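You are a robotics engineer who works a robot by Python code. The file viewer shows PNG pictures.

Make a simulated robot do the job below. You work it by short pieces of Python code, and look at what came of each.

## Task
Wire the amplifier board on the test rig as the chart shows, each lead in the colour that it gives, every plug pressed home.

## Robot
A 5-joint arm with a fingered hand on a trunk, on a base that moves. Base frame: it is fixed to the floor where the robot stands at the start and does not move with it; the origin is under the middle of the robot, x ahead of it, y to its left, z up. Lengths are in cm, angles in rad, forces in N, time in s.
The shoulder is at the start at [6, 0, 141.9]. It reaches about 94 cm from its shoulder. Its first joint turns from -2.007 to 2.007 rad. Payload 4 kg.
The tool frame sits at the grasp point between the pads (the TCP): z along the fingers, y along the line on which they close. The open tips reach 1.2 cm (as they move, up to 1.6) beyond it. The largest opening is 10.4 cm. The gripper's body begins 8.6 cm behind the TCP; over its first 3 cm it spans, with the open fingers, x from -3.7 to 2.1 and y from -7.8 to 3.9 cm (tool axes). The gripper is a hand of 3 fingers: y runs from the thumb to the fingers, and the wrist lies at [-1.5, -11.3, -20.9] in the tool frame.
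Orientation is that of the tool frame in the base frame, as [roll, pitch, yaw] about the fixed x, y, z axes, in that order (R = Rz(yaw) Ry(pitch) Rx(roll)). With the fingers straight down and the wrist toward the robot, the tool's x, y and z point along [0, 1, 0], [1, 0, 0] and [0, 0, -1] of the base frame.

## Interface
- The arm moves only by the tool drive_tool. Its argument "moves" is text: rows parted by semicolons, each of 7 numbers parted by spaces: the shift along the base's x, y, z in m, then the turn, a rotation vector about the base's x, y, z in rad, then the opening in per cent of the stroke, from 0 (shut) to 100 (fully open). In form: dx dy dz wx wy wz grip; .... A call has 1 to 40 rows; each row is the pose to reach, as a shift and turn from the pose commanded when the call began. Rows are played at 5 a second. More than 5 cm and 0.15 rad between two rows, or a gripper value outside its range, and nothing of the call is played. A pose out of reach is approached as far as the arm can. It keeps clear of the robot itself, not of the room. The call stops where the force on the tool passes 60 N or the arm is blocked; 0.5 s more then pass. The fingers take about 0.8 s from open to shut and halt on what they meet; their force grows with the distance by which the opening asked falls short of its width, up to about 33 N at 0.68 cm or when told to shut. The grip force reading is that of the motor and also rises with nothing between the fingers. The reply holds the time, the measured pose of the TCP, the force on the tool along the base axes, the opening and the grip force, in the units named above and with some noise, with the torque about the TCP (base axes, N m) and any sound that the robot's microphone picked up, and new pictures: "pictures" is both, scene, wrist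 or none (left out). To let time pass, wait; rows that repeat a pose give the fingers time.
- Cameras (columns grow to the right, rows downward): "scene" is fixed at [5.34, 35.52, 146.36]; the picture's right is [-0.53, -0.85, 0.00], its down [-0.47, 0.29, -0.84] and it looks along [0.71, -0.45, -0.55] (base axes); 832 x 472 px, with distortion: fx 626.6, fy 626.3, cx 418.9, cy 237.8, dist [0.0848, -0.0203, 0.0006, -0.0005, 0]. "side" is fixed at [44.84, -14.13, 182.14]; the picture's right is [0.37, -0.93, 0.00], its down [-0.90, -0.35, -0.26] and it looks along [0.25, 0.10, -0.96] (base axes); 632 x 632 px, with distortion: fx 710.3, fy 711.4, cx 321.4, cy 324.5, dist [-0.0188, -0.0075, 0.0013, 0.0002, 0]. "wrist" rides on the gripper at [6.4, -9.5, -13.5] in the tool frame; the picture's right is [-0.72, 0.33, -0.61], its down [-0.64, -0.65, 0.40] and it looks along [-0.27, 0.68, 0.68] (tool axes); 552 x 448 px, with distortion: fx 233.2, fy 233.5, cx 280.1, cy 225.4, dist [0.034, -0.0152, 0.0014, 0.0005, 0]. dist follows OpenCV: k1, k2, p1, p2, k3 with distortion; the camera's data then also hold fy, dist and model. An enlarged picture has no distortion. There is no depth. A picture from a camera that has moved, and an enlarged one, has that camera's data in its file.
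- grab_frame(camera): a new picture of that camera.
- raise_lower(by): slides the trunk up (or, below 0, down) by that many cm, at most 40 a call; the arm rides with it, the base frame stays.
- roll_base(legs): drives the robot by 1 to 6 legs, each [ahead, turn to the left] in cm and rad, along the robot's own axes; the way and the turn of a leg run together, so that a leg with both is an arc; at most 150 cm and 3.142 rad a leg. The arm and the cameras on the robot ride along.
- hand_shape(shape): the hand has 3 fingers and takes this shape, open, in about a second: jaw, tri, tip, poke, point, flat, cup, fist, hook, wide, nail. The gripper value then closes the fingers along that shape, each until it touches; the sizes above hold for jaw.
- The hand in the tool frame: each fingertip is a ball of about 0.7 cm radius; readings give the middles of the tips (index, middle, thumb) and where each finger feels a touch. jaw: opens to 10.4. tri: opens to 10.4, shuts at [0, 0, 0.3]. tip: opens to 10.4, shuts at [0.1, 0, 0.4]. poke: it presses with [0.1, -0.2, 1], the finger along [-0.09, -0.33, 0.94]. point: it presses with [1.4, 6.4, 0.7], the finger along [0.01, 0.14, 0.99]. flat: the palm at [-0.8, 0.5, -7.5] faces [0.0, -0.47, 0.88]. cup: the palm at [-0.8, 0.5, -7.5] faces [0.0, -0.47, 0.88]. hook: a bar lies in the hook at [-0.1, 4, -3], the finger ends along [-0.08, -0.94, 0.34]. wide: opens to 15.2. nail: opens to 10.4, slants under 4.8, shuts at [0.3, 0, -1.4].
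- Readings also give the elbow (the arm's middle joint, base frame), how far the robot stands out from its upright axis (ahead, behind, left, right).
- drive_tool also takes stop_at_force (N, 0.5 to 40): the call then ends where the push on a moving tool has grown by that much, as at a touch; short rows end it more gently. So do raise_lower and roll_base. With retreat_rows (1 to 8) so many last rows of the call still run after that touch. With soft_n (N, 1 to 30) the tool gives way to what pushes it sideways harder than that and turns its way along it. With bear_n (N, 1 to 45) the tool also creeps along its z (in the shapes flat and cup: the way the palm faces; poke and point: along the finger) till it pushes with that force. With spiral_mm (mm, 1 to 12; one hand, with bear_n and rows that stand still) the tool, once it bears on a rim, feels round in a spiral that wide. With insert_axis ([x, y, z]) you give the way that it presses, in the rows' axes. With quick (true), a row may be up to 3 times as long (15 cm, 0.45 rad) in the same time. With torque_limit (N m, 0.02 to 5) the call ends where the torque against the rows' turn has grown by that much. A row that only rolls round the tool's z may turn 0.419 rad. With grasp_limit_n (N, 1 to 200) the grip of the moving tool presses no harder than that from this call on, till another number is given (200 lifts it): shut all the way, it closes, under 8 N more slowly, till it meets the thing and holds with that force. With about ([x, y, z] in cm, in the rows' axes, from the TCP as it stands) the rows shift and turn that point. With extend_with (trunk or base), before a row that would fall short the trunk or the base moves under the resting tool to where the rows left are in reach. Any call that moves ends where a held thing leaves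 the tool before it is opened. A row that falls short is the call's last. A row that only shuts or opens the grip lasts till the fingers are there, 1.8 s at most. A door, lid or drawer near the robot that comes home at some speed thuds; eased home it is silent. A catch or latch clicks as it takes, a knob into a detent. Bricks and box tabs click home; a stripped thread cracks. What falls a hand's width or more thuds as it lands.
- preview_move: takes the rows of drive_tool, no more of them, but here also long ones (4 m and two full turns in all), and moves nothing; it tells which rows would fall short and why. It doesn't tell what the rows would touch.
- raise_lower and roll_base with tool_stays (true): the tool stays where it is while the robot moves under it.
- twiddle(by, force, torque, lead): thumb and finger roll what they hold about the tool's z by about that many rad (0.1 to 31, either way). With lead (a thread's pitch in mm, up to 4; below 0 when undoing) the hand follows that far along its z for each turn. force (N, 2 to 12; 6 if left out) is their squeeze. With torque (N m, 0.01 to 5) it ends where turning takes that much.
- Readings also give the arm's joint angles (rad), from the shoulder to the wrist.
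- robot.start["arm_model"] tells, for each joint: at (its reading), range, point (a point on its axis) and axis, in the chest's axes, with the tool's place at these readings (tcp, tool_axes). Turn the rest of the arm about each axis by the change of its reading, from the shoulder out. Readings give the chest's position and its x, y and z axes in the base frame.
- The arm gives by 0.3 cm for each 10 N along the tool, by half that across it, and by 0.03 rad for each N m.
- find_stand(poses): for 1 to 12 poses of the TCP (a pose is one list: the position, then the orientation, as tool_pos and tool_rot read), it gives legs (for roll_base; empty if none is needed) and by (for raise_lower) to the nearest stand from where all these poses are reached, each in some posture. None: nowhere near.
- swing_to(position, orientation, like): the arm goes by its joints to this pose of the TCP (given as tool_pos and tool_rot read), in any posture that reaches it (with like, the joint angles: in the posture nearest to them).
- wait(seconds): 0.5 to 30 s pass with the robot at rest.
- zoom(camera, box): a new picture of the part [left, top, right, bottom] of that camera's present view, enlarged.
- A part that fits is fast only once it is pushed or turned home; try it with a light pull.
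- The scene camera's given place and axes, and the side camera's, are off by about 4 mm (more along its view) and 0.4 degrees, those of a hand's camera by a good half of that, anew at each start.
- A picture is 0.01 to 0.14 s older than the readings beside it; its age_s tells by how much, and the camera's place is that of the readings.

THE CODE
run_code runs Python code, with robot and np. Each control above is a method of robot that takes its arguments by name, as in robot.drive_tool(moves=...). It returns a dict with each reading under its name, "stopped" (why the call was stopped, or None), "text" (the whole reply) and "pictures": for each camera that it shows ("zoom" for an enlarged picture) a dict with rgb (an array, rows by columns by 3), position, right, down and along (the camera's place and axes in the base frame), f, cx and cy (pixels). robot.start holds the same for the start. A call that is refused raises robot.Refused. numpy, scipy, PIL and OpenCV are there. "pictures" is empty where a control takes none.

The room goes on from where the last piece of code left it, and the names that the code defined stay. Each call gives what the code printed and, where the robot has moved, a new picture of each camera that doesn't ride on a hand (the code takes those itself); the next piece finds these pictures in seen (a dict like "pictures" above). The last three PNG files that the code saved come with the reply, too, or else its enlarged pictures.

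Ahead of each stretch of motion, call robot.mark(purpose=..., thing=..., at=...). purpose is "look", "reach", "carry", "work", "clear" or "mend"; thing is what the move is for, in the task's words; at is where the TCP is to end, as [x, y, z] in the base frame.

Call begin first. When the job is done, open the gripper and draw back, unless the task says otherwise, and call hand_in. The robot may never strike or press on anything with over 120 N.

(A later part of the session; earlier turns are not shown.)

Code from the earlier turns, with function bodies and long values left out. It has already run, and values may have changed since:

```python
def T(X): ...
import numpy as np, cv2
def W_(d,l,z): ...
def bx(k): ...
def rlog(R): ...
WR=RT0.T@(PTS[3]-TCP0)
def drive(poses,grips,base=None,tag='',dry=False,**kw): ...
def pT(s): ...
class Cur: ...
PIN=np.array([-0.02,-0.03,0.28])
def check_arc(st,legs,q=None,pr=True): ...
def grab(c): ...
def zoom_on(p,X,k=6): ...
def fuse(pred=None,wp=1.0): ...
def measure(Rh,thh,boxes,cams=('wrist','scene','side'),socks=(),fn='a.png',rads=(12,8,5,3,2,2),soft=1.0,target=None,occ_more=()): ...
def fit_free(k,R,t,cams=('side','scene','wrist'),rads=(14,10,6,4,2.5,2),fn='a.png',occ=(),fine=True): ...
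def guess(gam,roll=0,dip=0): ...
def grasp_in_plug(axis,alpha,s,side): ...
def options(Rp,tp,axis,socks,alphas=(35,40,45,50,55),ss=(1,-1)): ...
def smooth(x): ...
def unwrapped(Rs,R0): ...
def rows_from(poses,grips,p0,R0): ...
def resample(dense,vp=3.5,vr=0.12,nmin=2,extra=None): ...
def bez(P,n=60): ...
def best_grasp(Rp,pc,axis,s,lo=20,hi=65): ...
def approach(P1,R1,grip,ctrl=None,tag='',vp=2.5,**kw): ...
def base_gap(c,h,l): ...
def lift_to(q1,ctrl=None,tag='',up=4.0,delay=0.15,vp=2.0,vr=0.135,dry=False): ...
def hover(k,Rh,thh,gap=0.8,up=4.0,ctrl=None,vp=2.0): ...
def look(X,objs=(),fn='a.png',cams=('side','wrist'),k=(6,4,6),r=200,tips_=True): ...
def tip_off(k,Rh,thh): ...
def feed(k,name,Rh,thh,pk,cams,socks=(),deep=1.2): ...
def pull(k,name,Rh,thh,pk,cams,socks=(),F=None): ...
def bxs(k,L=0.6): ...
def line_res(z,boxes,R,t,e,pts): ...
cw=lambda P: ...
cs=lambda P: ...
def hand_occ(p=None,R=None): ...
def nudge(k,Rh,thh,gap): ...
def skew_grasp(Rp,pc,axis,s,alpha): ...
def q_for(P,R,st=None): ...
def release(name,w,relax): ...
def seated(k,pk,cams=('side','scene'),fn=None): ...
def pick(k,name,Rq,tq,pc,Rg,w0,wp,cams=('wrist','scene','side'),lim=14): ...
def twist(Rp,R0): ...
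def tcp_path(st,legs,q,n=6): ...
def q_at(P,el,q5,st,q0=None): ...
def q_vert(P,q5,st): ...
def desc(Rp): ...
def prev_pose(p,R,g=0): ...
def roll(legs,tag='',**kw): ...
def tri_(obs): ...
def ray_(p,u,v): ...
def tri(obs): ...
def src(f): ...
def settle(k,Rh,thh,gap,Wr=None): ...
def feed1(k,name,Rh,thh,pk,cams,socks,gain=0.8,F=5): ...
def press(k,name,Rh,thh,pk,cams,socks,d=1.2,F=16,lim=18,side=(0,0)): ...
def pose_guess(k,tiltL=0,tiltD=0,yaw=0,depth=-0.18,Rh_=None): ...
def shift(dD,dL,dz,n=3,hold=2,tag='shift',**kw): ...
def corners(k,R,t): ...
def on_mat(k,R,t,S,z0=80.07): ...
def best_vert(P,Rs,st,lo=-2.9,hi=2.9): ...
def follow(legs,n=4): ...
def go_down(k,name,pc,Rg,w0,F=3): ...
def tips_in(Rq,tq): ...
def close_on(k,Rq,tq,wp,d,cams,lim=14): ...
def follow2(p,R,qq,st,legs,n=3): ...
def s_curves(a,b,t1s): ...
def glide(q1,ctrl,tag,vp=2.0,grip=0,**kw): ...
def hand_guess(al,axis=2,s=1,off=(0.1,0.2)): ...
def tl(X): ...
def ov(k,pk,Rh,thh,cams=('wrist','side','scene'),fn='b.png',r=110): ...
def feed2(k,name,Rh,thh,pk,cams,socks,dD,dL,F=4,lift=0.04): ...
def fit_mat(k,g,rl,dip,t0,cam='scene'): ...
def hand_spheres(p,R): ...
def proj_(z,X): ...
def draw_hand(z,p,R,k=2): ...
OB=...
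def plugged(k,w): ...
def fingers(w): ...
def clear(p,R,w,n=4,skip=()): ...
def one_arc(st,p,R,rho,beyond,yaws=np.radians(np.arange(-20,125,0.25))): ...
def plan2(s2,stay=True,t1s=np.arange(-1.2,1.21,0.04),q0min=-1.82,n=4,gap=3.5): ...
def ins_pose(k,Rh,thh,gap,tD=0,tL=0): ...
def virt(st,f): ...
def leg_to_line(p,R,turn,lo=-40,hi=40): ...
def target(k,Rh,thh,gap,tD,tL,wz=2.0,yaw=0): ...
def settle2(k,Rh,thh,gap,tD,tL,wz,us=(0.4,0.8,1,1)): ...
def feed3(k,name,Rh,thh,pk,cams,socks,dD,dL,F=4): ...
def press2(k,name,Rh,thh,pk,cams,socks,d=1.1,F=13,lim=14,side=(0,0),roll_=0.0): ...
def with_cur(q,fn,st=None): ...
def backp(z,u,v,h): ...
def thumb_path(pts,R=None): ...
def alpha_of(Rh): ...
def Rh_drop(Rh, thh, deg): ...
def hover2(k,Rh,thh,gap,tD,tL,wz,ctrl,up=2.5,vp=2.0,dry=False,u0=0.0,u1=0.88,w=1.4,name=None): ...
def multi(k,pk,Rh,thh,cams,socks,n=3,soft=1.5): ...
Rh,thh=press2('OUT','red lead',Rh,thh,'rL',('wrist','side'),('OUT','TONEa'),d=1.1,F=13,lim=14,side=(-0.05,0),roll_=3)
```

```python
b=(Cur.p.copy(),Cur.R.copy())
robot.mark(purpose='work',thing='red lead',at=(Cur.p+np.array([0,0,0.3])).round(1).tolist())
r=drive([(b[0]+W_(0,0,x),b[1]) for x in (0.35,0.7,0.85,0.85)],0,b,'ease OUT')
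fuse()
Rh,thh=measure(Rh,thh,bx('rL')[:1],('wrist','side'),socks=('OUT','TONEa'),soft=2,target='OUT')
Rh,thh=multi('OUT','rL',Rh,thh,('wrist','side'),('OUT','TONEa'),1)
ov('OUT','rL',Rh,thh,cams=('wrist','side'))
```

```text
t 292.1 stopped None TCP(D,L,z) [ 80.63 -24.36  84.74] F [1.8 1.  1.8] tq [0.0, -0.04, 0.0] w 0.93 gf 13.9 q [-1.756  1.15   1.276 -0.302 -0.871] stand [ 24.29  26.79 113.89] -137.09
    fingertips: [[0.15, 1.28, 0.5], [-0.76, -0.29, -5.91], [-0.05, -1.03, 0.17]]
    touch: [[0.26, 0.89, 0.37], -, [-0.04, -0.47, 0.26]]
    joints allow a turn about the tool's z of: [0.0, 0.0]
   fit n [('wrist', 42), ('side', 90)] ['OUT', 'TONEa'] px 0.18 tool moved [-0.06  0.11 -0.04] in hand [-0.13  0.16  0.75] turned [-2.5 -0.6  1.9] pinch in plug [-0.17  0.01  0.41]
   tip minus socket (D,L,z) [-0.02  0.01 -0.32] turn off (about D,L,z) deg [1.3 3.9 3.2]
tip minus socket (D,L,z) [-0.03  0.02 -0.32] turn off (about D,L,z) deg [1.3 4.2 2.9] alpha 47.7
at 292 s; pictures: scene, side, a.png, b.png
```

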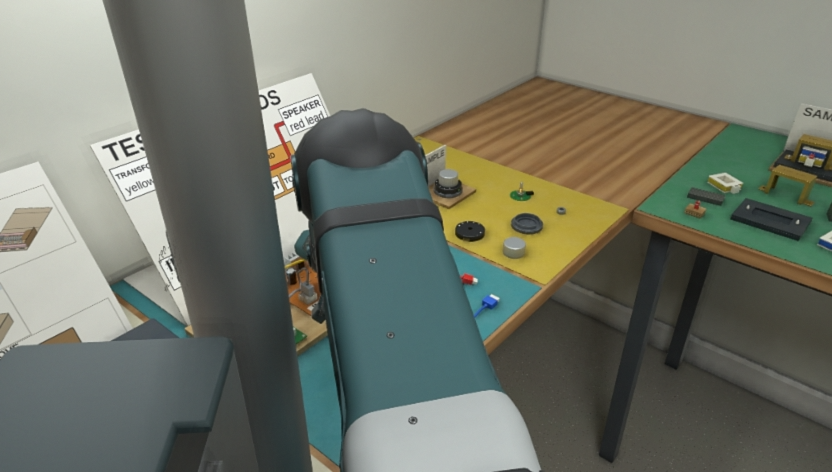

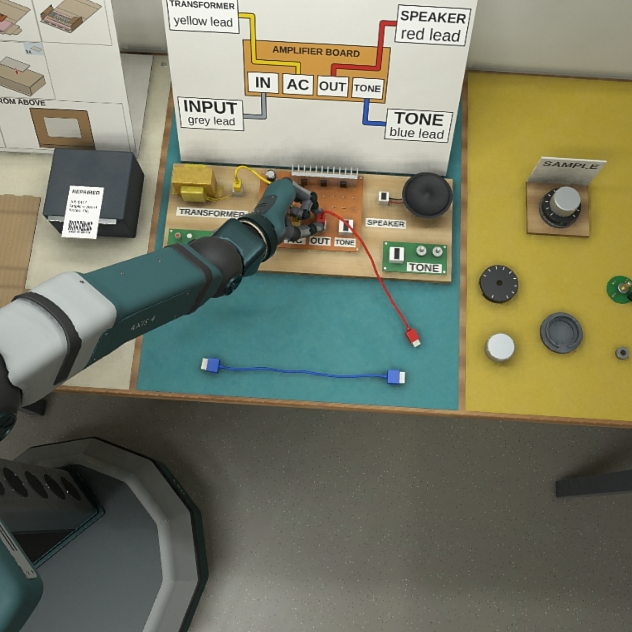

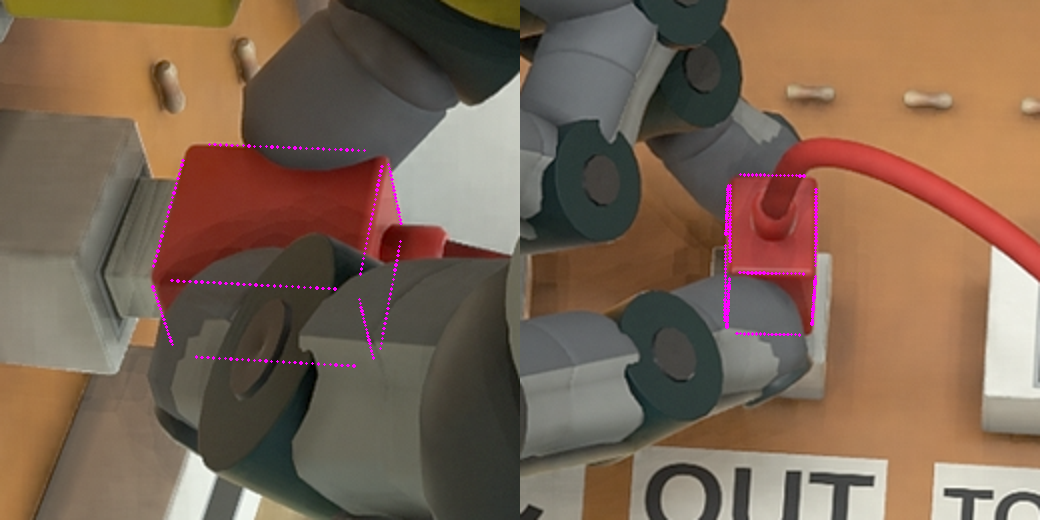

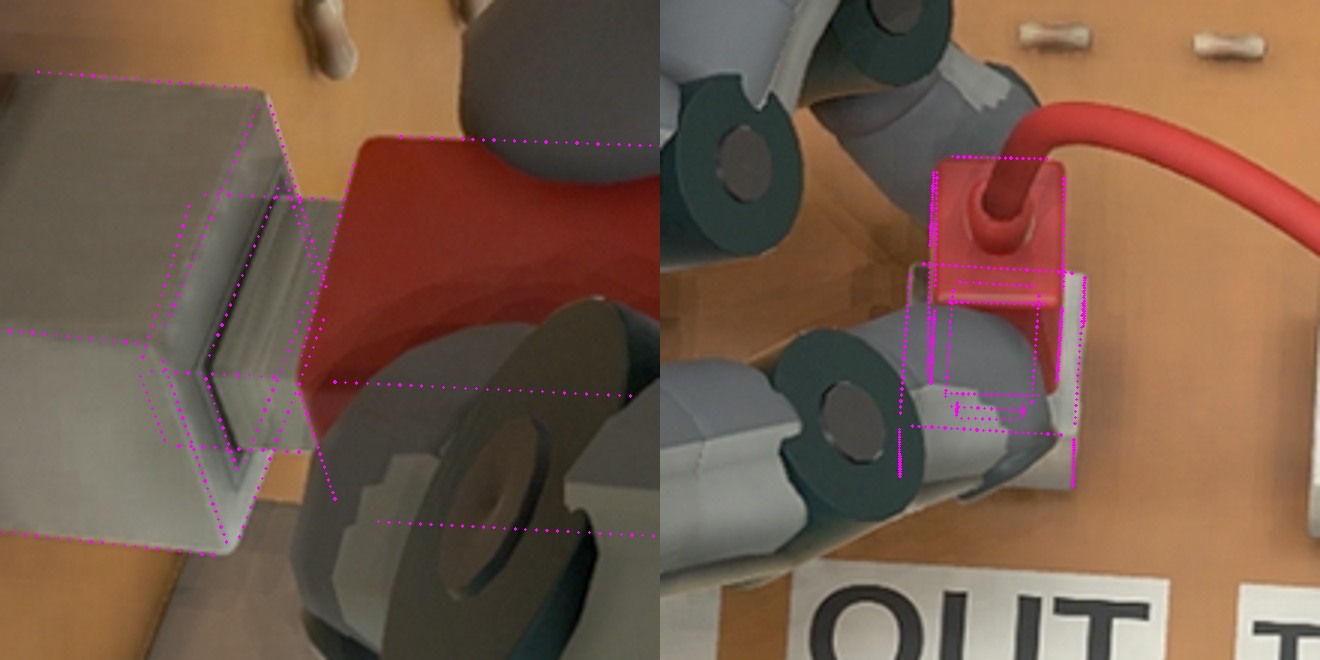

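```python
o=tip_off('OUT',Rh,thh); print(o)
a,B,q_,tn=target('OUT',Rh,thh,o[2],2.0,-3.0,1.0)
print(T(a-Cur.p).round(2),np.degrees(T(rlog(B@Cur.R.T))).round(1),tn)
r=settle2('OUT',Rh,thh,o[2],2.0,-3.0,1.0,us=(0.35,0.7,1,1))
Rh,thh=measure(Rh,thh,bx('rL')[:1],('wrist','side'),socks=('OUT','TONEa'),soft=2,target='OUT')
Rh,thh=multi('OUT','rL',Rh,thh,('wrist','side'),('OUT','TONEa'),1)
ov('OUT','rL',Rh,thh,cams=('wrist','side'))
```

```text
[-0.026  0.015 -0.32 ]
[-0.2  -0.03 -0.02] [ 0.7 -7.1 -3. ] [ 2.  -3.  -0.1]
   aim turn [ 2.  -3.  -0.1]
t 293.3 stopped None TCP(D,L,z) [ 80.59 -24.34  84.63] F [ 0.8 -0.5  2.9] tq [0.0, -0.01, 0.0] w 0.85 gf 14.3 q [-1.749  1.155  1.33  -0.452 -0.773] stand [ 24.34  26.65 113.85] -136.89
    fingertips: [[0.2, 1.23, 0.45], [-0.76, -0.29, -5.91], [-0.05, -1.03, 0.17]]
    touch: [[0.21, 0.87, 0.39], -, [0.05, -0.43, 0.23]]
    joints allow a turn about the tool's z of: [0.0, 0.0]
   fit n [('wrist', 41), ('side', 88)] ['OUT', 'TONEa'] px 0.24 tool moved [-0.15  0.12  0.04] in hand [-0.13  0.11  0.76] turned [-0.9  1.5  1.6] pinch in plug [-0.18 -0.01  0.46]
   tip minus socket (D,L,z) [-0.    0.03 -0.32] turn off (about D,L,z) deg [ 3.5 -4.7 -0.3]
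tip minus socket (D,L,z) [ 0.01  0.01 -0.31] turn off (about D,L,z) deg [ 2.5 -5.3  1.2] alpha 47.0
at 293 s; pictures: scene, side, a.png, b.png
```

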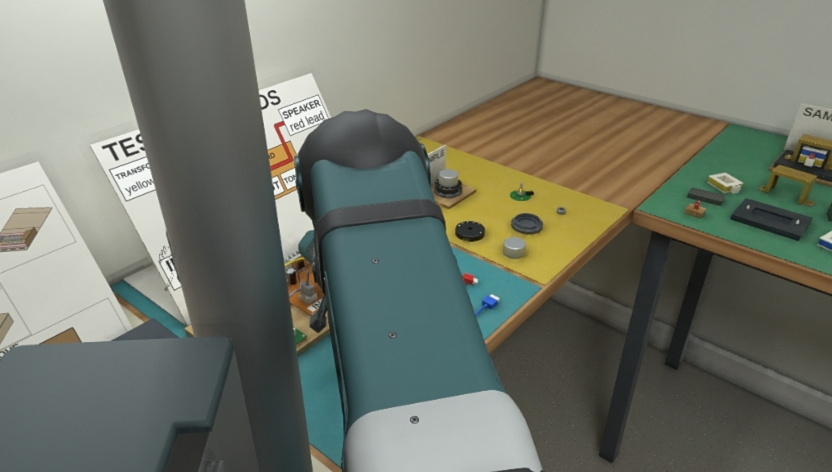

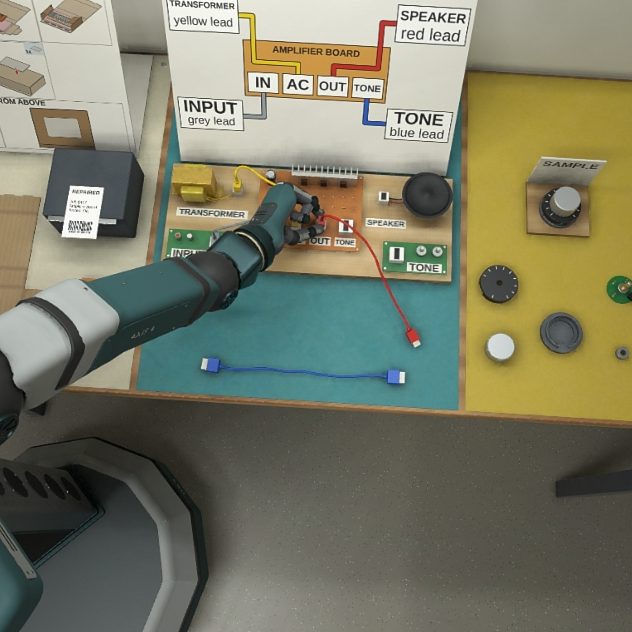

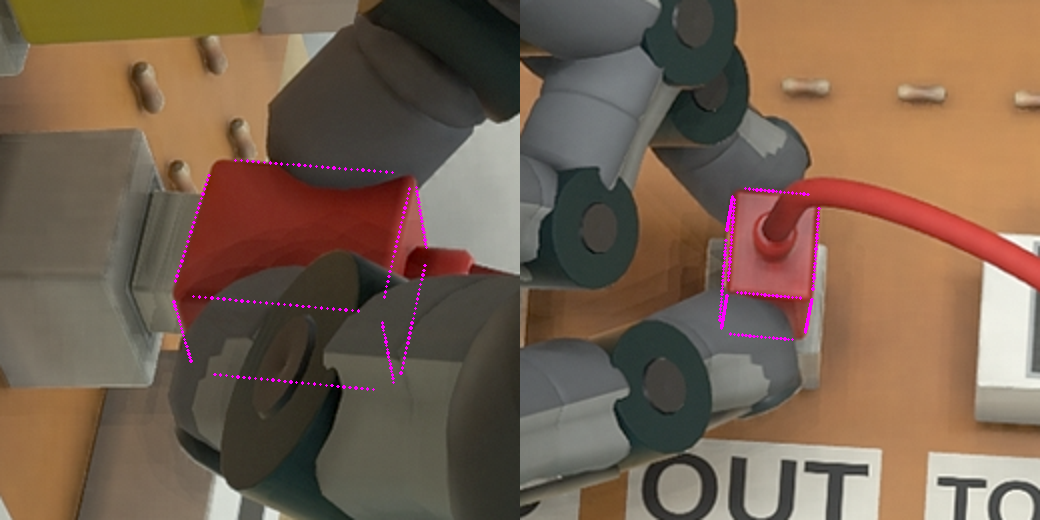

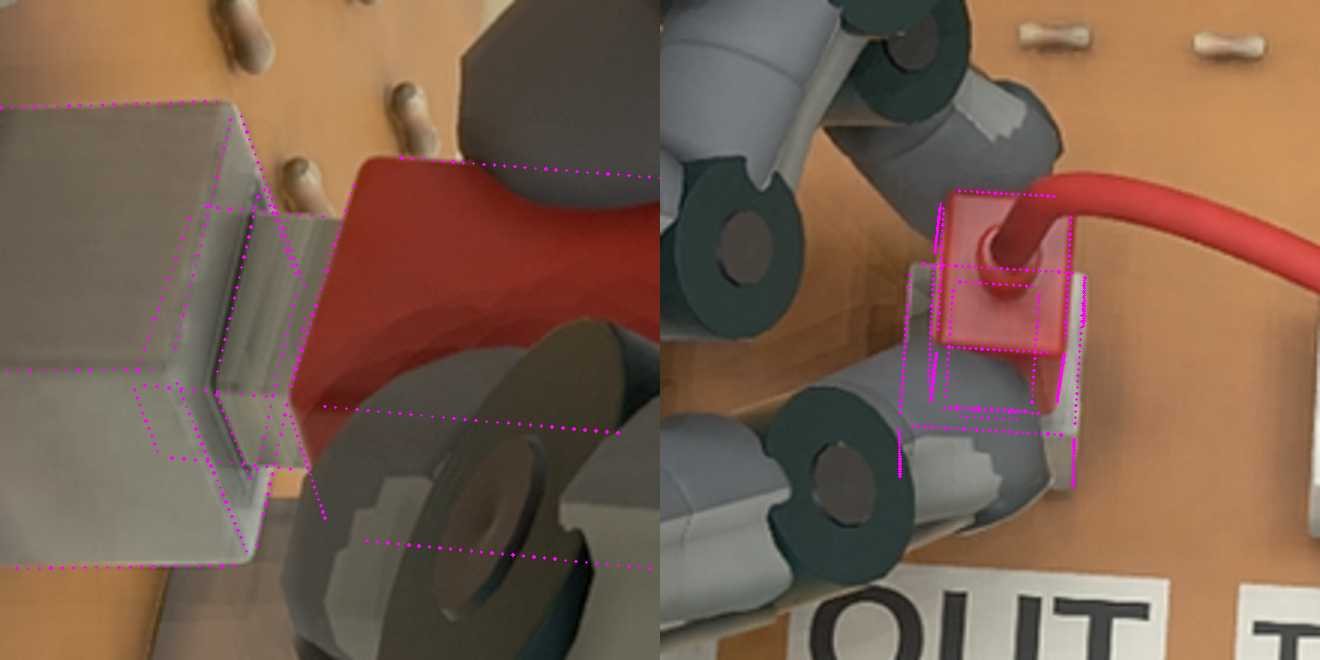

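```python
Rh,thh=press2('OUT','red lead',Rh,thh,'rL',('wrist','side'),('OUT','TONEa'),d=1.0,F=12,lim=14,side=(0.0,0),roll_=0)
ov('OUT','rL',Rh,thh,cams=('wrist','side'))
```

```text
t 295.0 stopped None TCP(D,L,z) [ 80.46 -24.12  84.06] F [1.6 2.2 8.4] tq [-0.02, -0.06, 0.04] w 0.85 gf 13.7 q [-1.751  1.171  1.319 -0.463 -0.773] stand [ 24.12  26.93 113.81] -137.01
    mean force: [0.71, 2.19, 8.58]
    fingertips: [[0.23, 1.31, 0.5], [-0.76, -0.29, -5.91], [-0.15, -1.08, 0.2]]
    touch: [[0.12, 0.91, 0.41], -, [-0.15, -0.53, 0.24]]
    joints allow a turn about the tool's z of: [0.0, 0.0]
    heard: snap
   fit n [('wrist', 44), ('side', 98)] ['OUT', 'TONEa'] px 0.18 tool moved [-0.09  0.03  0.02] in hand [-0.24  0.18  0.68] turned [ 2.1 -0.9 -3.8] pinch in plug [-0.04  0.    0.43]
   tip minus socket (D,L,z) [-0.    0.02 -0.74] turn off (about D,L,z) deg [ 1.4 -1.2  2.4]
at 295 s; pictures: scene, side, a.png, b.png
```

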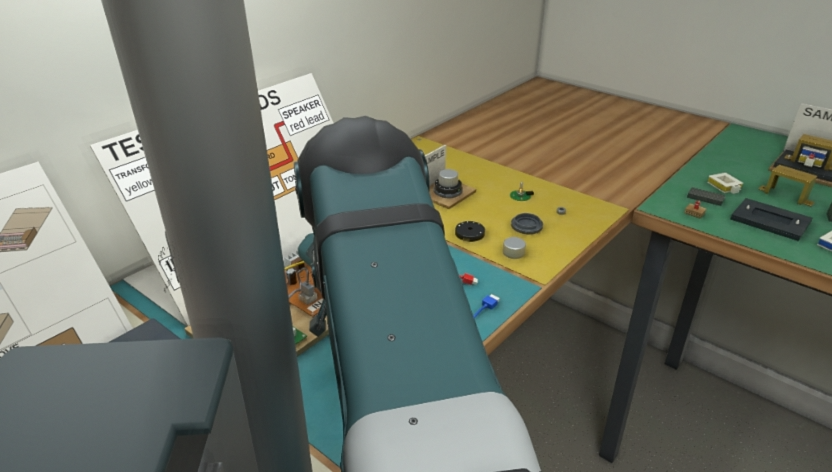

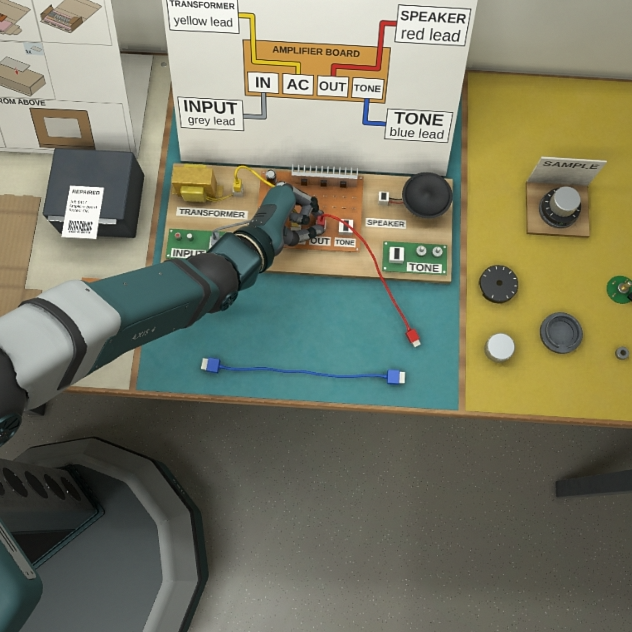

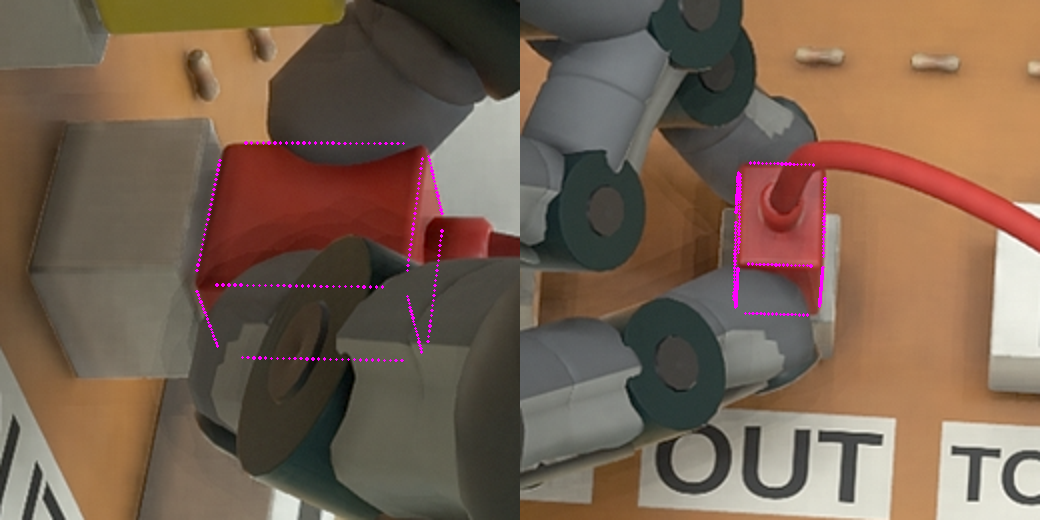

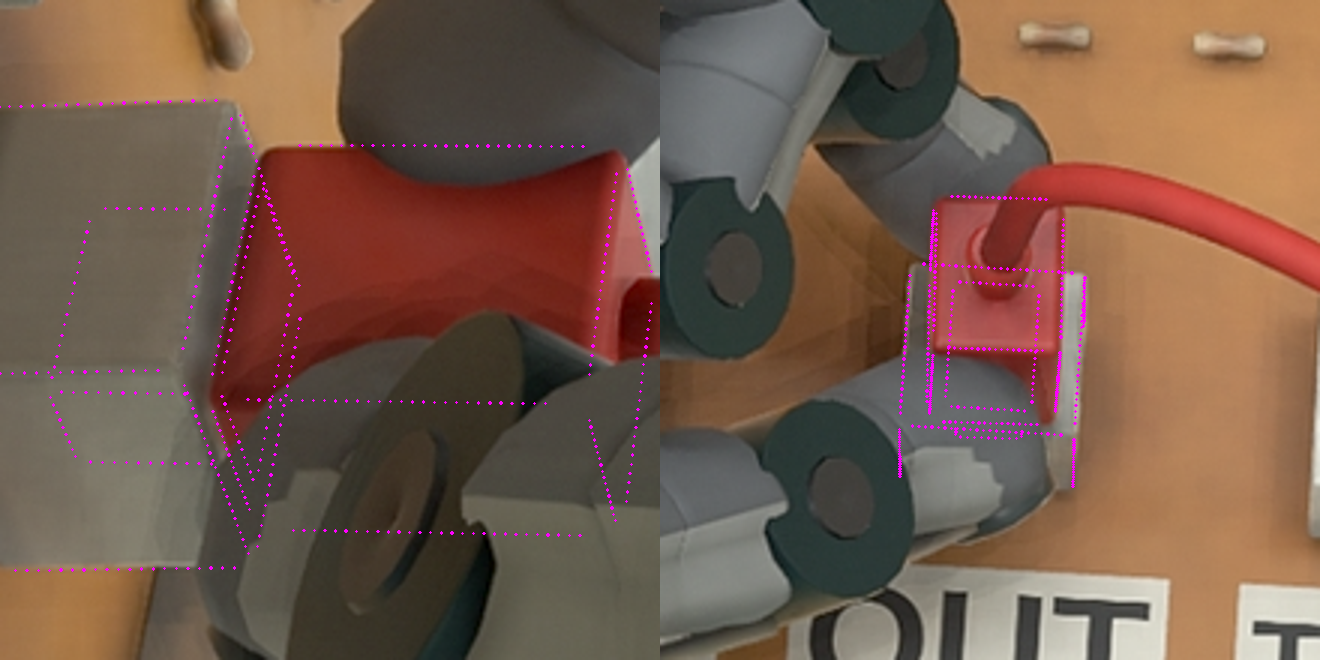

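```python
Rh,thh=pull('OUT','red lead',Rh,thh,'rL',('wrist','side'),('OUT','TONEa'))
plugged('OUT',1.38)
src(plugged)
```

```text
t 296.1 stopped None TCP(D,L,z) [ 80.59 -24.25  84.32] F [ 2.4  1.4 -1.6] tq [0.02, 0.01, 0.01] w 0.85 gf 14.2 q [-1.749  1.162  1.325 -0.452 -0.775] stand [ 24.26  26.64 113.86] -136.79
    mean force: [2.6, 1.47, -1.04]
    fingertips: [[0.31, 1.25, 0.47], [-0.76, -0.29, -5.91], [-0.03, -1.02, 0.22]]
    touch: [[0.14, 0.93, 0.34], -, [-0.05, -0.51, 0.27]]
    joints allow a turn about the tool's z of: [0.0, 0.0]
   fit n [('wrist', 40), ('side', 95)] ['OUT', 'TONEa'] px 0.19 tool moved [-0.14  0.05 -0.03] in hand [-0.11  0.12  0.76] turned [-1.2  0.   1.1] pinch in plug [-0.14 -0.04  0.46]
   tip minus socket (D,L,z) [ 0.01  0.02 -0.74] turn off (about D,L,z) deg [ 1.7 -2.5  2.5]
plugged 
 T + NULL est k [] None 3 BINARY_SLICE call1 =>c, c 0 [] w 2 / - c 0 [] w 2 / + c 1 [] 0.54 - c 1 [] 0.54 + 79 84.72 BTUPLE6 OB 'p' k + => c 0 [] 0.3 - c 0 [] 0.3 + c 1 [] 0.3 - c 1 [] 0.3 + 79 85.5 BTUPLE6 OB 'r' k + => RETURN_CONST0
at 296 s; pictures: scene, side, a.png
```

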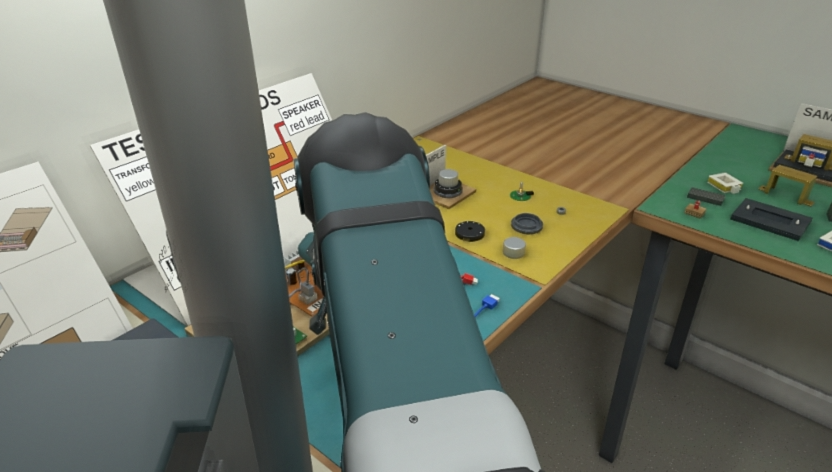

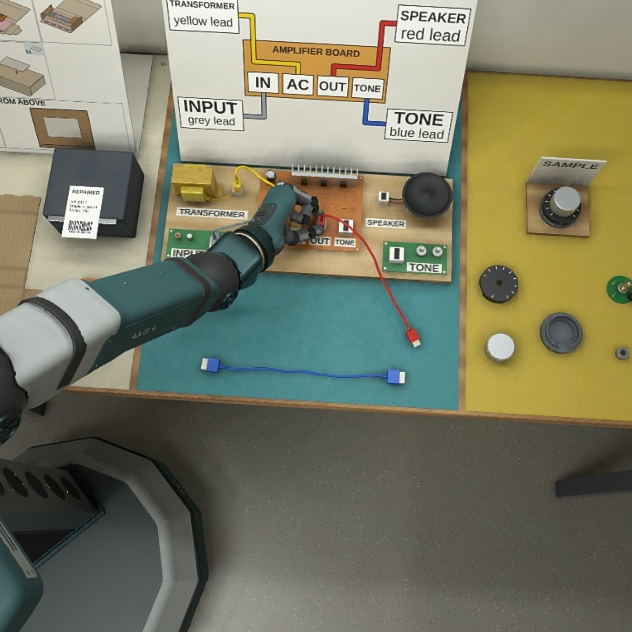

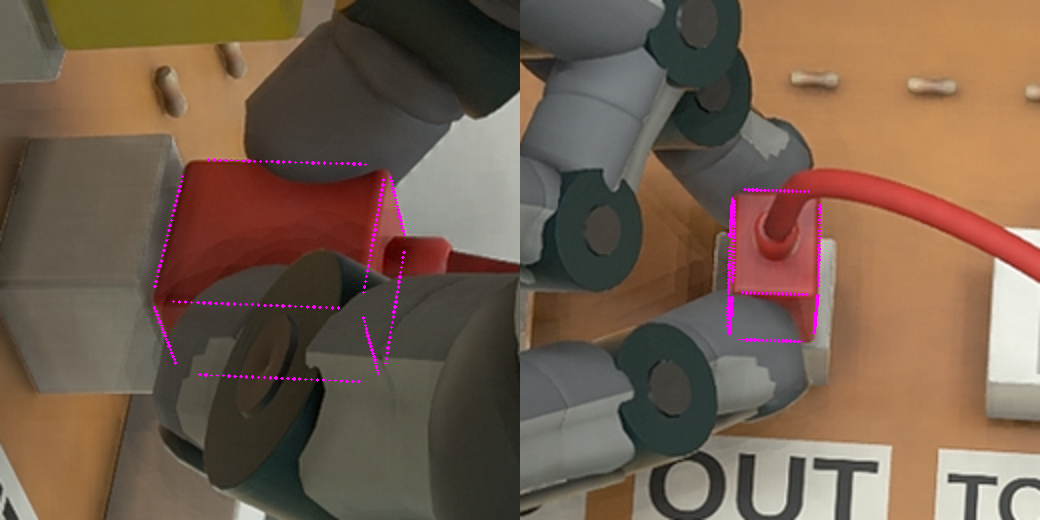

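```python
b=(Cur.p.copy(),Cur.R.copy())
r=drive([(b[0]+W_(0,0,x),b[1]) for x in (0.28,0.28,0.28)],0,b,'pull OUT 2')
fuse()
Rh,thh=measure(Rh,thh,bx('rL')[:1],('wrist','side'),socks=('OUT','TONEa'),soft=2,target='OUT',fn=None)
s_=grab('side')
def side_pt(u,v,h=80.62):
    z=zoom_on(grab('side'),W_(66,-38,h),1.01) if False else None
import cv2
def pix_to_plane(cam,u,v,h):
    fr=robot.grab_frame(camera=cam)['pictures'][cam]
    fr=grab(cam)
    K=np.array([[fr['f'],0,fr['cx']],[0,fr.get('fy',fr['f']),fr['cy']],[0,0,1.]])
    xy=cv2.undistortPoints(np.array([[[u,v]]],float),K,np.array(fr.get('dist',[0,0,0,0,0]),float))[0,0]
    d=np.array(fr['along'])+np.array(fr['right'])*xy[0]+np.array(fr['down'])*xy[1]
    o=np.array(fr['position']); return o+d*(h-o[2])/d[2]
t0=pix_to_plane('side',414,335,80.9); print(T(t0))
src(guess); src(fit_mat)
```

```text
t 296.8 stopped None TCP(D,L,z) [ 80.6  -24.2   84.35] F [ 3.2 -0.8 -3.7] tq [-0.01, -0.02, 0.02] w 0.84 gf 14.0 q [-1.749  1.161  1.326 -0.449 -0.775] stand [ 24.37  26.73 113.91] -136.86
    mean force: [2.57, 0.9, -3.97]
    fingertips: [[0.24, 1.29, 0.54], [-0.76, -0.29, -5.91], [0.0, -0.98, 0.26]]
    touch: [[0.21, 0.89, 0.42], -, [0.09, -0.49, 0.3]]
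    joints allow a turn about the tool's z of: [0.0, 0.0]
   fit n [('wrist', 39), ('side', 90)] ['OUT', 'TONEa'] px 0.2 tool moved [-0.11  0.   -0.  ] in hand [-0.08  0.14  0.85] turned [-0.1  0.7  1. ] pinch in plug [-0.19 -0.05  0.45]
   tip minus socket (D,L,z) [ 0.02  0.03 -0.73] turn off (about D,L,z) deg [ 2.6 -3.2  1.9]
[ 65.299 -38.996  80.9  ]
guess Rz + NULL th np radians + NULL|self gam call1 + call1 rv + NULL 0 np radians + NULL|self dip call1 0 BLIST3 call1 @ rv + NULL np radians + NULL|self roll call1 0 0 BLIST3 call1 @ RETURN_VALUE
fit_mat 
 grab + NULL cam call1 =>S zoom_on + NULL S, t0 6 call3 =>z guess + NULL g, rl dip call3 t0 copy + NULL|self call0 =>t, R ((14, 10, 6), (4, 2.5, 2 GET_ITER FOR_ITER45 =>rads fit6 + NULL z BLIST1 bx + NULL k call1 R, t None rads BLIST0 False call8 UNPACK_SEQUENCE2 =>R, t on_mat + NULL k, R t, S 80.03 call5 =>t JUMP_BACKWARD47 END_FOR POP_TOP T + NULL R None None BSLICE2 0 BTUPLE2 [] call1 =>a print + NULL T + NULL t call1 round + NULL|self 2 call1 'bearing %.1f dip %.1f' np degrees + NULL|self np arctan2 + NULL|self a 1 [] a 0 [] call2 call1 np degrees + NULL|self np arcsin + NULL|self a 2 [] call1 call1 UNARY_NEGATIVE BTUPLE2 % T + NULL R None None BSLICE2 1 BTUPLE2 [] call1 round + NULL|self 2 call1 T + NULL R None None BSLICE2 2 BTUPLE2 [] call1 round + NULL|self 2 call1 call4 POP_TOP R, t draw_model + NULL z bx + NULL k call1 R, t BTUPLE3 BLIST1 t 75 4 call5 BTUPLE3 RETURN_VALUE
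at 297 s; pictures: scene, side, 1398_zoom.png, 1399_zoom.png, 1400_zoom.png
```

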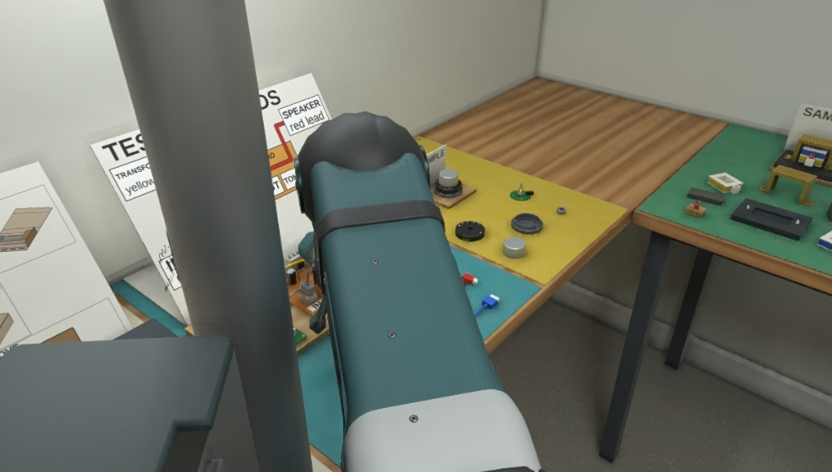

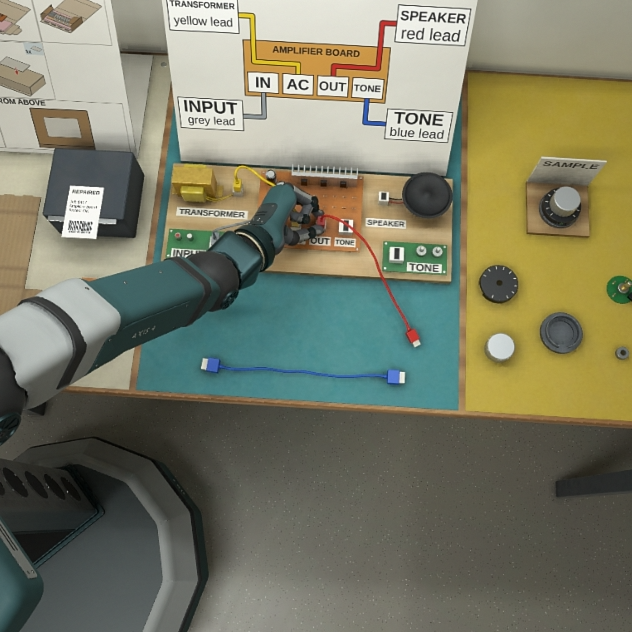

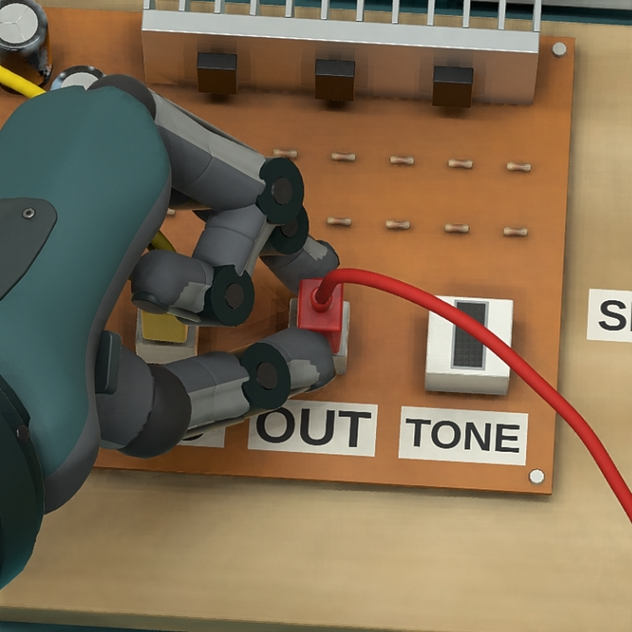

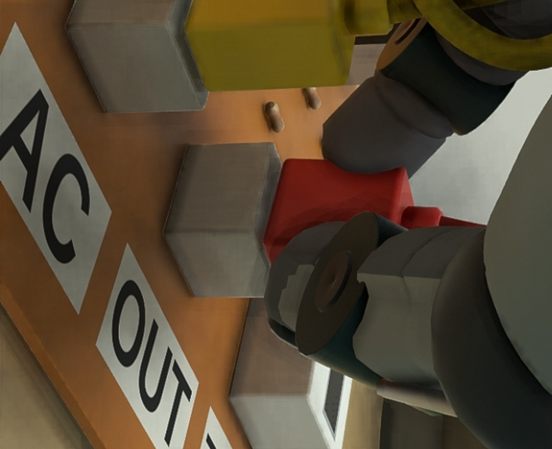

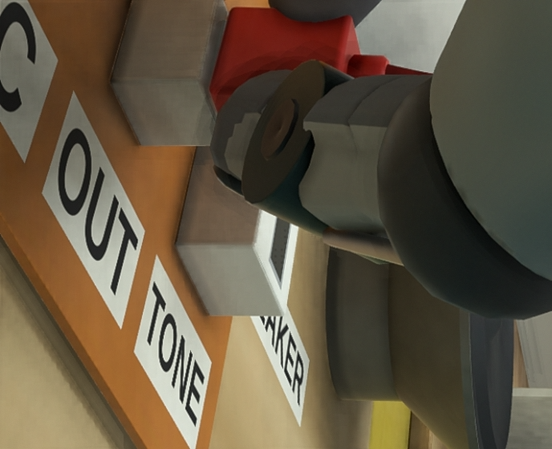

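```python
t0=W_(65.3,-39.0,80.62)
Rq,tq=fit_free('rR',guess(-153,0,0),t0,cams=('side','scene'))[:2]
src(options)
options(Rq,tq,1,['SP'],alphas=(40,45,50,55))
print({k:np.round(v,1).tolist() for k,v in OB.items()})
```

```text
fit: n [115, 97] median px 0.21 sd [0.01 0.01 0.01] [0.8 0.7 0.5]
   rR [ 65.5  -38.78  81.05] nose bearing -148.5, dip 13.3 width axis [ 0.52 -0.85  0.01] thickness axis [-0.2  -0.11  0.97]
options 
 Rp 2 3 axis - BTUPLE2 [] 0 bool(>) POP_JUMP_IF_FALSE2 1 JUMP_FORWARD1 -1 =>side ss GET_ITER FOR_ITER222 =>s alphas GET_ITER FOR_ITER213 =>al grasp_in_plug + NULL axis np radians + NULL|self al call1 s, side call4 =>G, Rp G @ =>R, tp R PIN @ - =>p print + NULL 's' s 'al' al 'tilt %.0f' np degrees + NULL|self np arccos + NULL|self R (2, 2) [] UNARY_NEGATIVE call1 call1 % 'pick' lineT + NULL p, R call2 call7 POP_TOP socks GET_ITER FOR_ITER86 =>k (1, -1) GET_ITER FOR_ITER77 =>sign insert_pose + NULL k, G T PIN -0.7 sign call5 UNPACK_SEQUENCE2 =>pi_, Ri Ri RAX @ Dv @ 0 bool(>) POP_JUMP_IF_TRUE2 JUMP_BACKWARD55 print + NULL '          ' k, sign lineT + NULL pi_, Ri call2 call4 POP_TOP JUMP_BACKWARD79 END_FOR POP_TOP JUMP_BACKWARD88 END_FOR POP_TOP JUMP_BACKWARD215 END_FOR POP_TOP JUMP_BACKWARD224 END_FOR POP_TOP RETURN_CONST0
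s 1 al 40 tilt 27 pick az  -27.6B wrist [ 81. -43.  99.] cam [ 71. -47.  96.] | (20,-11;68) (25,-14;63) (30,-16;57) (35,-19;51) (40,-21;46)
           SP -1 az  -45.6  wrist [ 75. -19.  99.] cam [ 77. -19.  88.] | (20,37;78) (25,32;71) (30,27;64) (35,22;57) (40,17;50)
s 1 al 45 tilt 32 pick az  -23.5B wrist [ 82. -42.  98.] cam [ 72. -46.  96.] | (20,-15;68) (25,-17;62) (30,-19;57) (35,-21;51) (40,-24;46)
           SP -1 az  -43.3  wrist [ 75. -20. 100.] cam [ 77. -20.  89.] | (20,32;75) (25,27;68) (30,22;61) (35,17;55) (40,13;48)
s 1 al 50 tilt 37 pick az  -20.0B wrist [ 83. -41.  97.] cam [ 73. -45.  96.] | (20,-18;67) (25,-20;62) (30,-22;57) (35,-24;51) (40,-25;46)
           SP -1 az  -40.6  wrist [ 75. -21. 101.] cam [ 77. -20.  90.] | (20,25;72) (25,21;65) (30,17;59) (35,13;52) (40,8;46)
s 1 al 55 tilt 42 pick az  -17.0B wrist [ 84. -40.  96.] cam [ 74. -45.  96.] | (20,-21;67) (25,-22;62) (30,-24;57) (35,-25;52) (40,-27;46)
           SP -1 az  -37.4  wrist [ 75. -23. 102.] cam [ 77. -21.  91.] | (20,19;69) (25,15;63) (30,11;56) (35,7;50) (40,4;44)
s -1 al 40 tilt 27 pick az  -89.3  wrist [ 67. -25. 101.] cam [ 71. -24.  90.] | (20,3684;3709) (25,3286;3311) (30,2887;2912) (35,2489;2514) (40,2091;2116)
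           SP 1 az   45.3  wrist [ 75. -51.  96.] cam [ 76. -40.  98.] | (20,-106;78) (25,-101;71) (30,-96;63) (35,-91;56) (40,-86;49)
s -1 al 45 tilt 32 pick az   86.6B wrist [ 68. -24. 100.] cam [ 71. -24.  89.] | (20,-842;820) (25,-757;734) (30,-672;649) (35,-587;564) (40,-501;478)
           SP 1 az   43.0  wrist [ 75. -50.  98.] cam [ 76. -39.  98.] | (20,-101;75) (25,-96;68) (30,-92;61) (35,-87;54) (40,-82;47)
s -1 al 50 tilt 37 pick az   83.1B wrist [ 69. -23.  99.] cam [ 72. -24.  88.] | (20,-432;412) (25,-391;370) (30,-349;328) (35,-308;287) (40,-266;245)
           SP 1 az   40.3  wrist [ 75. -49.  99.] cam [ 76. -38.  99.] | (20,-95;72) (25,-91;65) (30,-87;59) (35,-82;52) (40,-78;45)
s -1 al 55 tilt 42 pick az   80.1B wrist [ 71. -22.  98.] cam [ 72. -23.  87.] | (20,-312;294) (25,-284;265) (30,-255;236) (35,-226;207) (40,-198;178)
           SP 1 az   37.1  wrist [ 75. -47. 100.] cam [ 76. -37.  99.] | (20,-89;69) (25,-85;62) (30,-81;56) (35,-77;50) (40,-74;43)
{'mat': [54.0, 110.0, -80.0, 60.0, 70.0, 80.1], 'rig': [73.6, 91.0, -45.5, -0.5, 79.0, 81.3], 'amp': [77.6, 90.0, -31.0, -14.6, 79.0, 81.6], 'core': [84.4, 87.0, -7.8, -2.1, 79.0, 87.0], 'coil': [83.2, 88.2, -6.6, -3.2, 79.0, 85.9], 'caps': [86.2, 89.2, -19.3, -15.8, 79.0, 84.6], 'sink': [88.0, 90.3, -30.0, -20.0, 79.0, 85.0], 'speaker': [83.0, 89.5, -44.5, -37.5, 79.0, 85.0], 'pots': [76.2, 78.0, -43.5, -39.4, 79.0, 84.0], 'sINPUT': [75.8, 77.9, -10.4, -8.3, 79.0, 82.9], 'sIN': [79.8, 81.8, -18.2, -16.1, 79.0, 82.9], 'sAC': [80.1, 81.5, -21.7, -20.2, 79.0, 82.9], 'sOUT': [80.1, 81.5, -25.5, -24.0, 79.0, 82.9], 'sTONEa': [79.8, 81.8, -29.5, -27.5, 79.0, 82.9], 'sTONE': [75.8, 77.8, -37.3, -35.2, 79.0, 82.9], 'sTR': [85.3, 86.7, -12.4, -10.9, 79.0, 82.9], 'sSP': [85.2, 86.7, -34.7, -33.3, 79.0, 82.9], 'pINPUT':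 [75.8, 77.8, -9.9, -8.8, 79.0, 84.7], 'rINPUT': [76.5, 77.1, -9.7, -9.1, 79.0, 85.5], 'pIN': [79.8, 81.8, -17.7, -16.6, 79.0, 84.7], 'rIN': [80.5, 81.1, -17.4, -16.8, 79.0, 85.5], 'pAC': [80.1, 81.5, -21.5, -20.4, 79.0, 84.7], 'rAC': [80.5, 81.1, -21.2, -20.6, 79.0, 85.5], 'pTR': [85.3, 86.7, -12.2, -11.1, 79.0, 84.7], 'rTR': [85.7, 86.3, -12.0, -11.4, 79.0, 85.5], 'pOUT': [80.1, 81.5, -25.3, -24.2, 79.0, 84.7], 'rOUT': [80.5, 81.1, -25.0, -24.4, 79.0, 85.5]}
at 297 s; pictures: a.png
```

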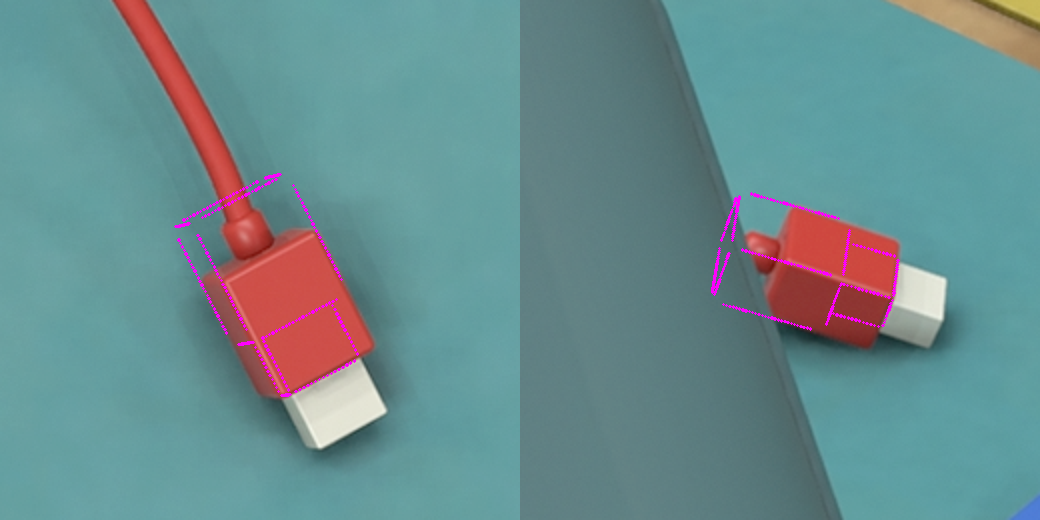

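```python
Rq,tq=fit_free('rR',Rq,tq+Rq[:,0]*0.8+np.array([0,0,-0.15]),cams=('side','scene'),rads=(8,6,4,2.5,2))[:2]
options(Rq,tq,1,['SP'],alphas=(45,50,55,60),ss=(1,))
for al in (45,50,55,60):
    R_=Rq@grasp_in_plug(1,np.radians(al),1,1 if Rq[2,2]>0 else -1); p_=tq+np.array([0,0,0.3])-R_@PIN
    print(al,clear(p_,R_,2.0,5))
```

```text
fit: n [190, 193] median px 0.17 sd [0.   0.   0.01] [0.4 0.4 0.2]
   rR [ 64.89 -39.17  80.84] nose bearing -147.8, dip 17.2 width axis [ 0.53 -0.85  0.01] thickness axis [-0.25 -0.15  0.96]
s 1 al 45 tilt 28 pick az  -26.0B wrist [ 80. -43.  99.] cam [ 70. -47.  96.] | (20,-13;67) (25,-16;62) (30,-18;56) (35,-21;50) (40,-23;45)
           SP -1 az  -43.3  wrist [ 75. -20. 100.] cam [ 77. -20.  89.] | (20,32;75) (25,27;68) (30,22;61) (35,17;55) (40,13;48)
s 1 al 50 tilt 33 pick az  -22.0B wrist [ 82. -42.  98.] cam [ 72. -46.  96.] | (20,-17;66) (25,-19;61) (30,-21;56) (35,-23;50) (40,-25;45)
           SP -1 az  -40.6  wrist [ 75. -21. 101.] cam [ 77. -20.  90.] | (20,25;72) (25,21;65) (30,17;59) (35,13;52) (40,8;46)
s 1 al 55 tilt 38 pick az  -18.6B wrist [ 83. -41.  97.] cam [ 73. -45.  96.] | (20,-20;66) (25,-22;61) (30,-23;56) (35,-25;50) (40,-27;45)
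           SP -1 az  -37.4  wrist [ 75. -23. 102.] cam [ 77. -21.  91.] | (20,19;69) (25,15;63) (30,11;56) (35,7;50) (40,4;44)
s 1 al 60 tilt 43 pick az  -15.7B wrist [ 84. -40.  95.] cam [ 74. -45.  95.] | (20,-22;66) (25,-24;61) (30,-25;56) (35,-27;51) (40,-28;46)
           SP -1 az  -33.7  wrist [ 75. -25. 103.] cam [ 77. -22.  93.] | (20,12;66) (25,8;60) (30,5;54) (35,2;48) (40,-2;42)
45 mat 0.4@z0 pots 5.5@z-12 rig 5.5@z-4 sTONE 6.3@z-9 speaker 8.2@z-15
50 mat 0.4@z0 pots 4.6@z-12 rig 5.2@z-6 sTONE 5.5@z-9 speaker 7.0@z-15
55 mat 0.4@z0 pots 3.8@z-12 sTONE 4.6@z-12 rig 4.7@z-6 speaker 5.8@z-15
60 mat 0.4@z0 pots 3.1@z-12 sTONE 3.7@z-12 rig 4.1@z-8 speaker 4.6@z-15
at 297 s; pictures: a.png
```

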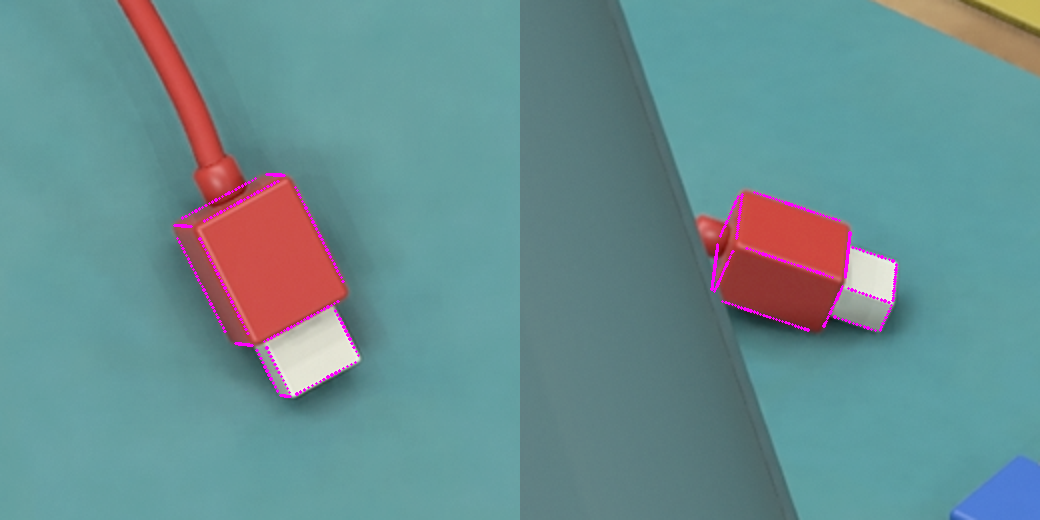

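```python
al=53
G=grasp_in_plug(1,np.radians(al),1,1 if Rq[2,2]>0 else -1)
Rg=Rq@G; pc=tq+Rq@np.array([-0.2,0,0.15]); pg=pc-Rg@PIN
print(T(pc),T(pg+Rg@WR))
print([ (j['range']) for j in robot.start['arm_model']['joints']] if 'joints' in robot.start['arm_model'] else robot.start['arm_model'].keys())
for rho in (56,58,60,62):
    e,s2,yaw,leg=one_arc(Cur.st,pg,Rg,rho,True)
    q=q_for(pg,Rg,s2)
    print(rho,round(e,3),pT(s2),round(np.degrees(yaw),1),np.round(leg,3),q.round(2))
    check_arc(Cur.st,[leg])
```

```text
[ 65.016 -39.095  81.042] [ 82.491 -41.362  97.454]
dict_keys(['at', 'range', 'point', 'axis', 'slides', 'tcp', 'tool_axes'])
56 0.018 [ 25.27 -18.4  113.93 -40.41] 20.5 [50.962  1.683] [-0.36  1.15  1.38  1.48 -2.26]
   end [ 25.29 -18.4  113.93 -40.41] clearance leg, mast-table, mast-table2 [12.6 10.5 52.9] 
58 0.051 [ 23.67 -17.41 113.93 -44.41] 24.5 [49.336  1.613] [-0.43  1.19  1.27  1.54 -2.26]
   end [ 23.72 -17.41 113.93 -44.41] clearance leg, mast-table, mast-table2 [12.5 10.4 54.8] 
60 0.016 [ 22.11 -16.43 113.93 -48.66] 28.8 [47.797  1.539] [-0.5   1.24  1.16  1.6  -2.26]
   end [ 22.13 -16.43 113.93 -48.66] clearance leg, mast-table, mast-table2 [12.5 10.3 56.7] 
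62 0.026 [ 20.58 -15.46 113.93 -52.91] 33.0 [46.398  1.465] [-0.58  1.3   1.02  1.67 -2.26]
   end [ 20.6  -15.47 113.93 -52.91] clearance leg, mast-table, mast-table2 [12.4 10.3 58.7]
at 297 s; pictures: none, as the robot has not moved
```

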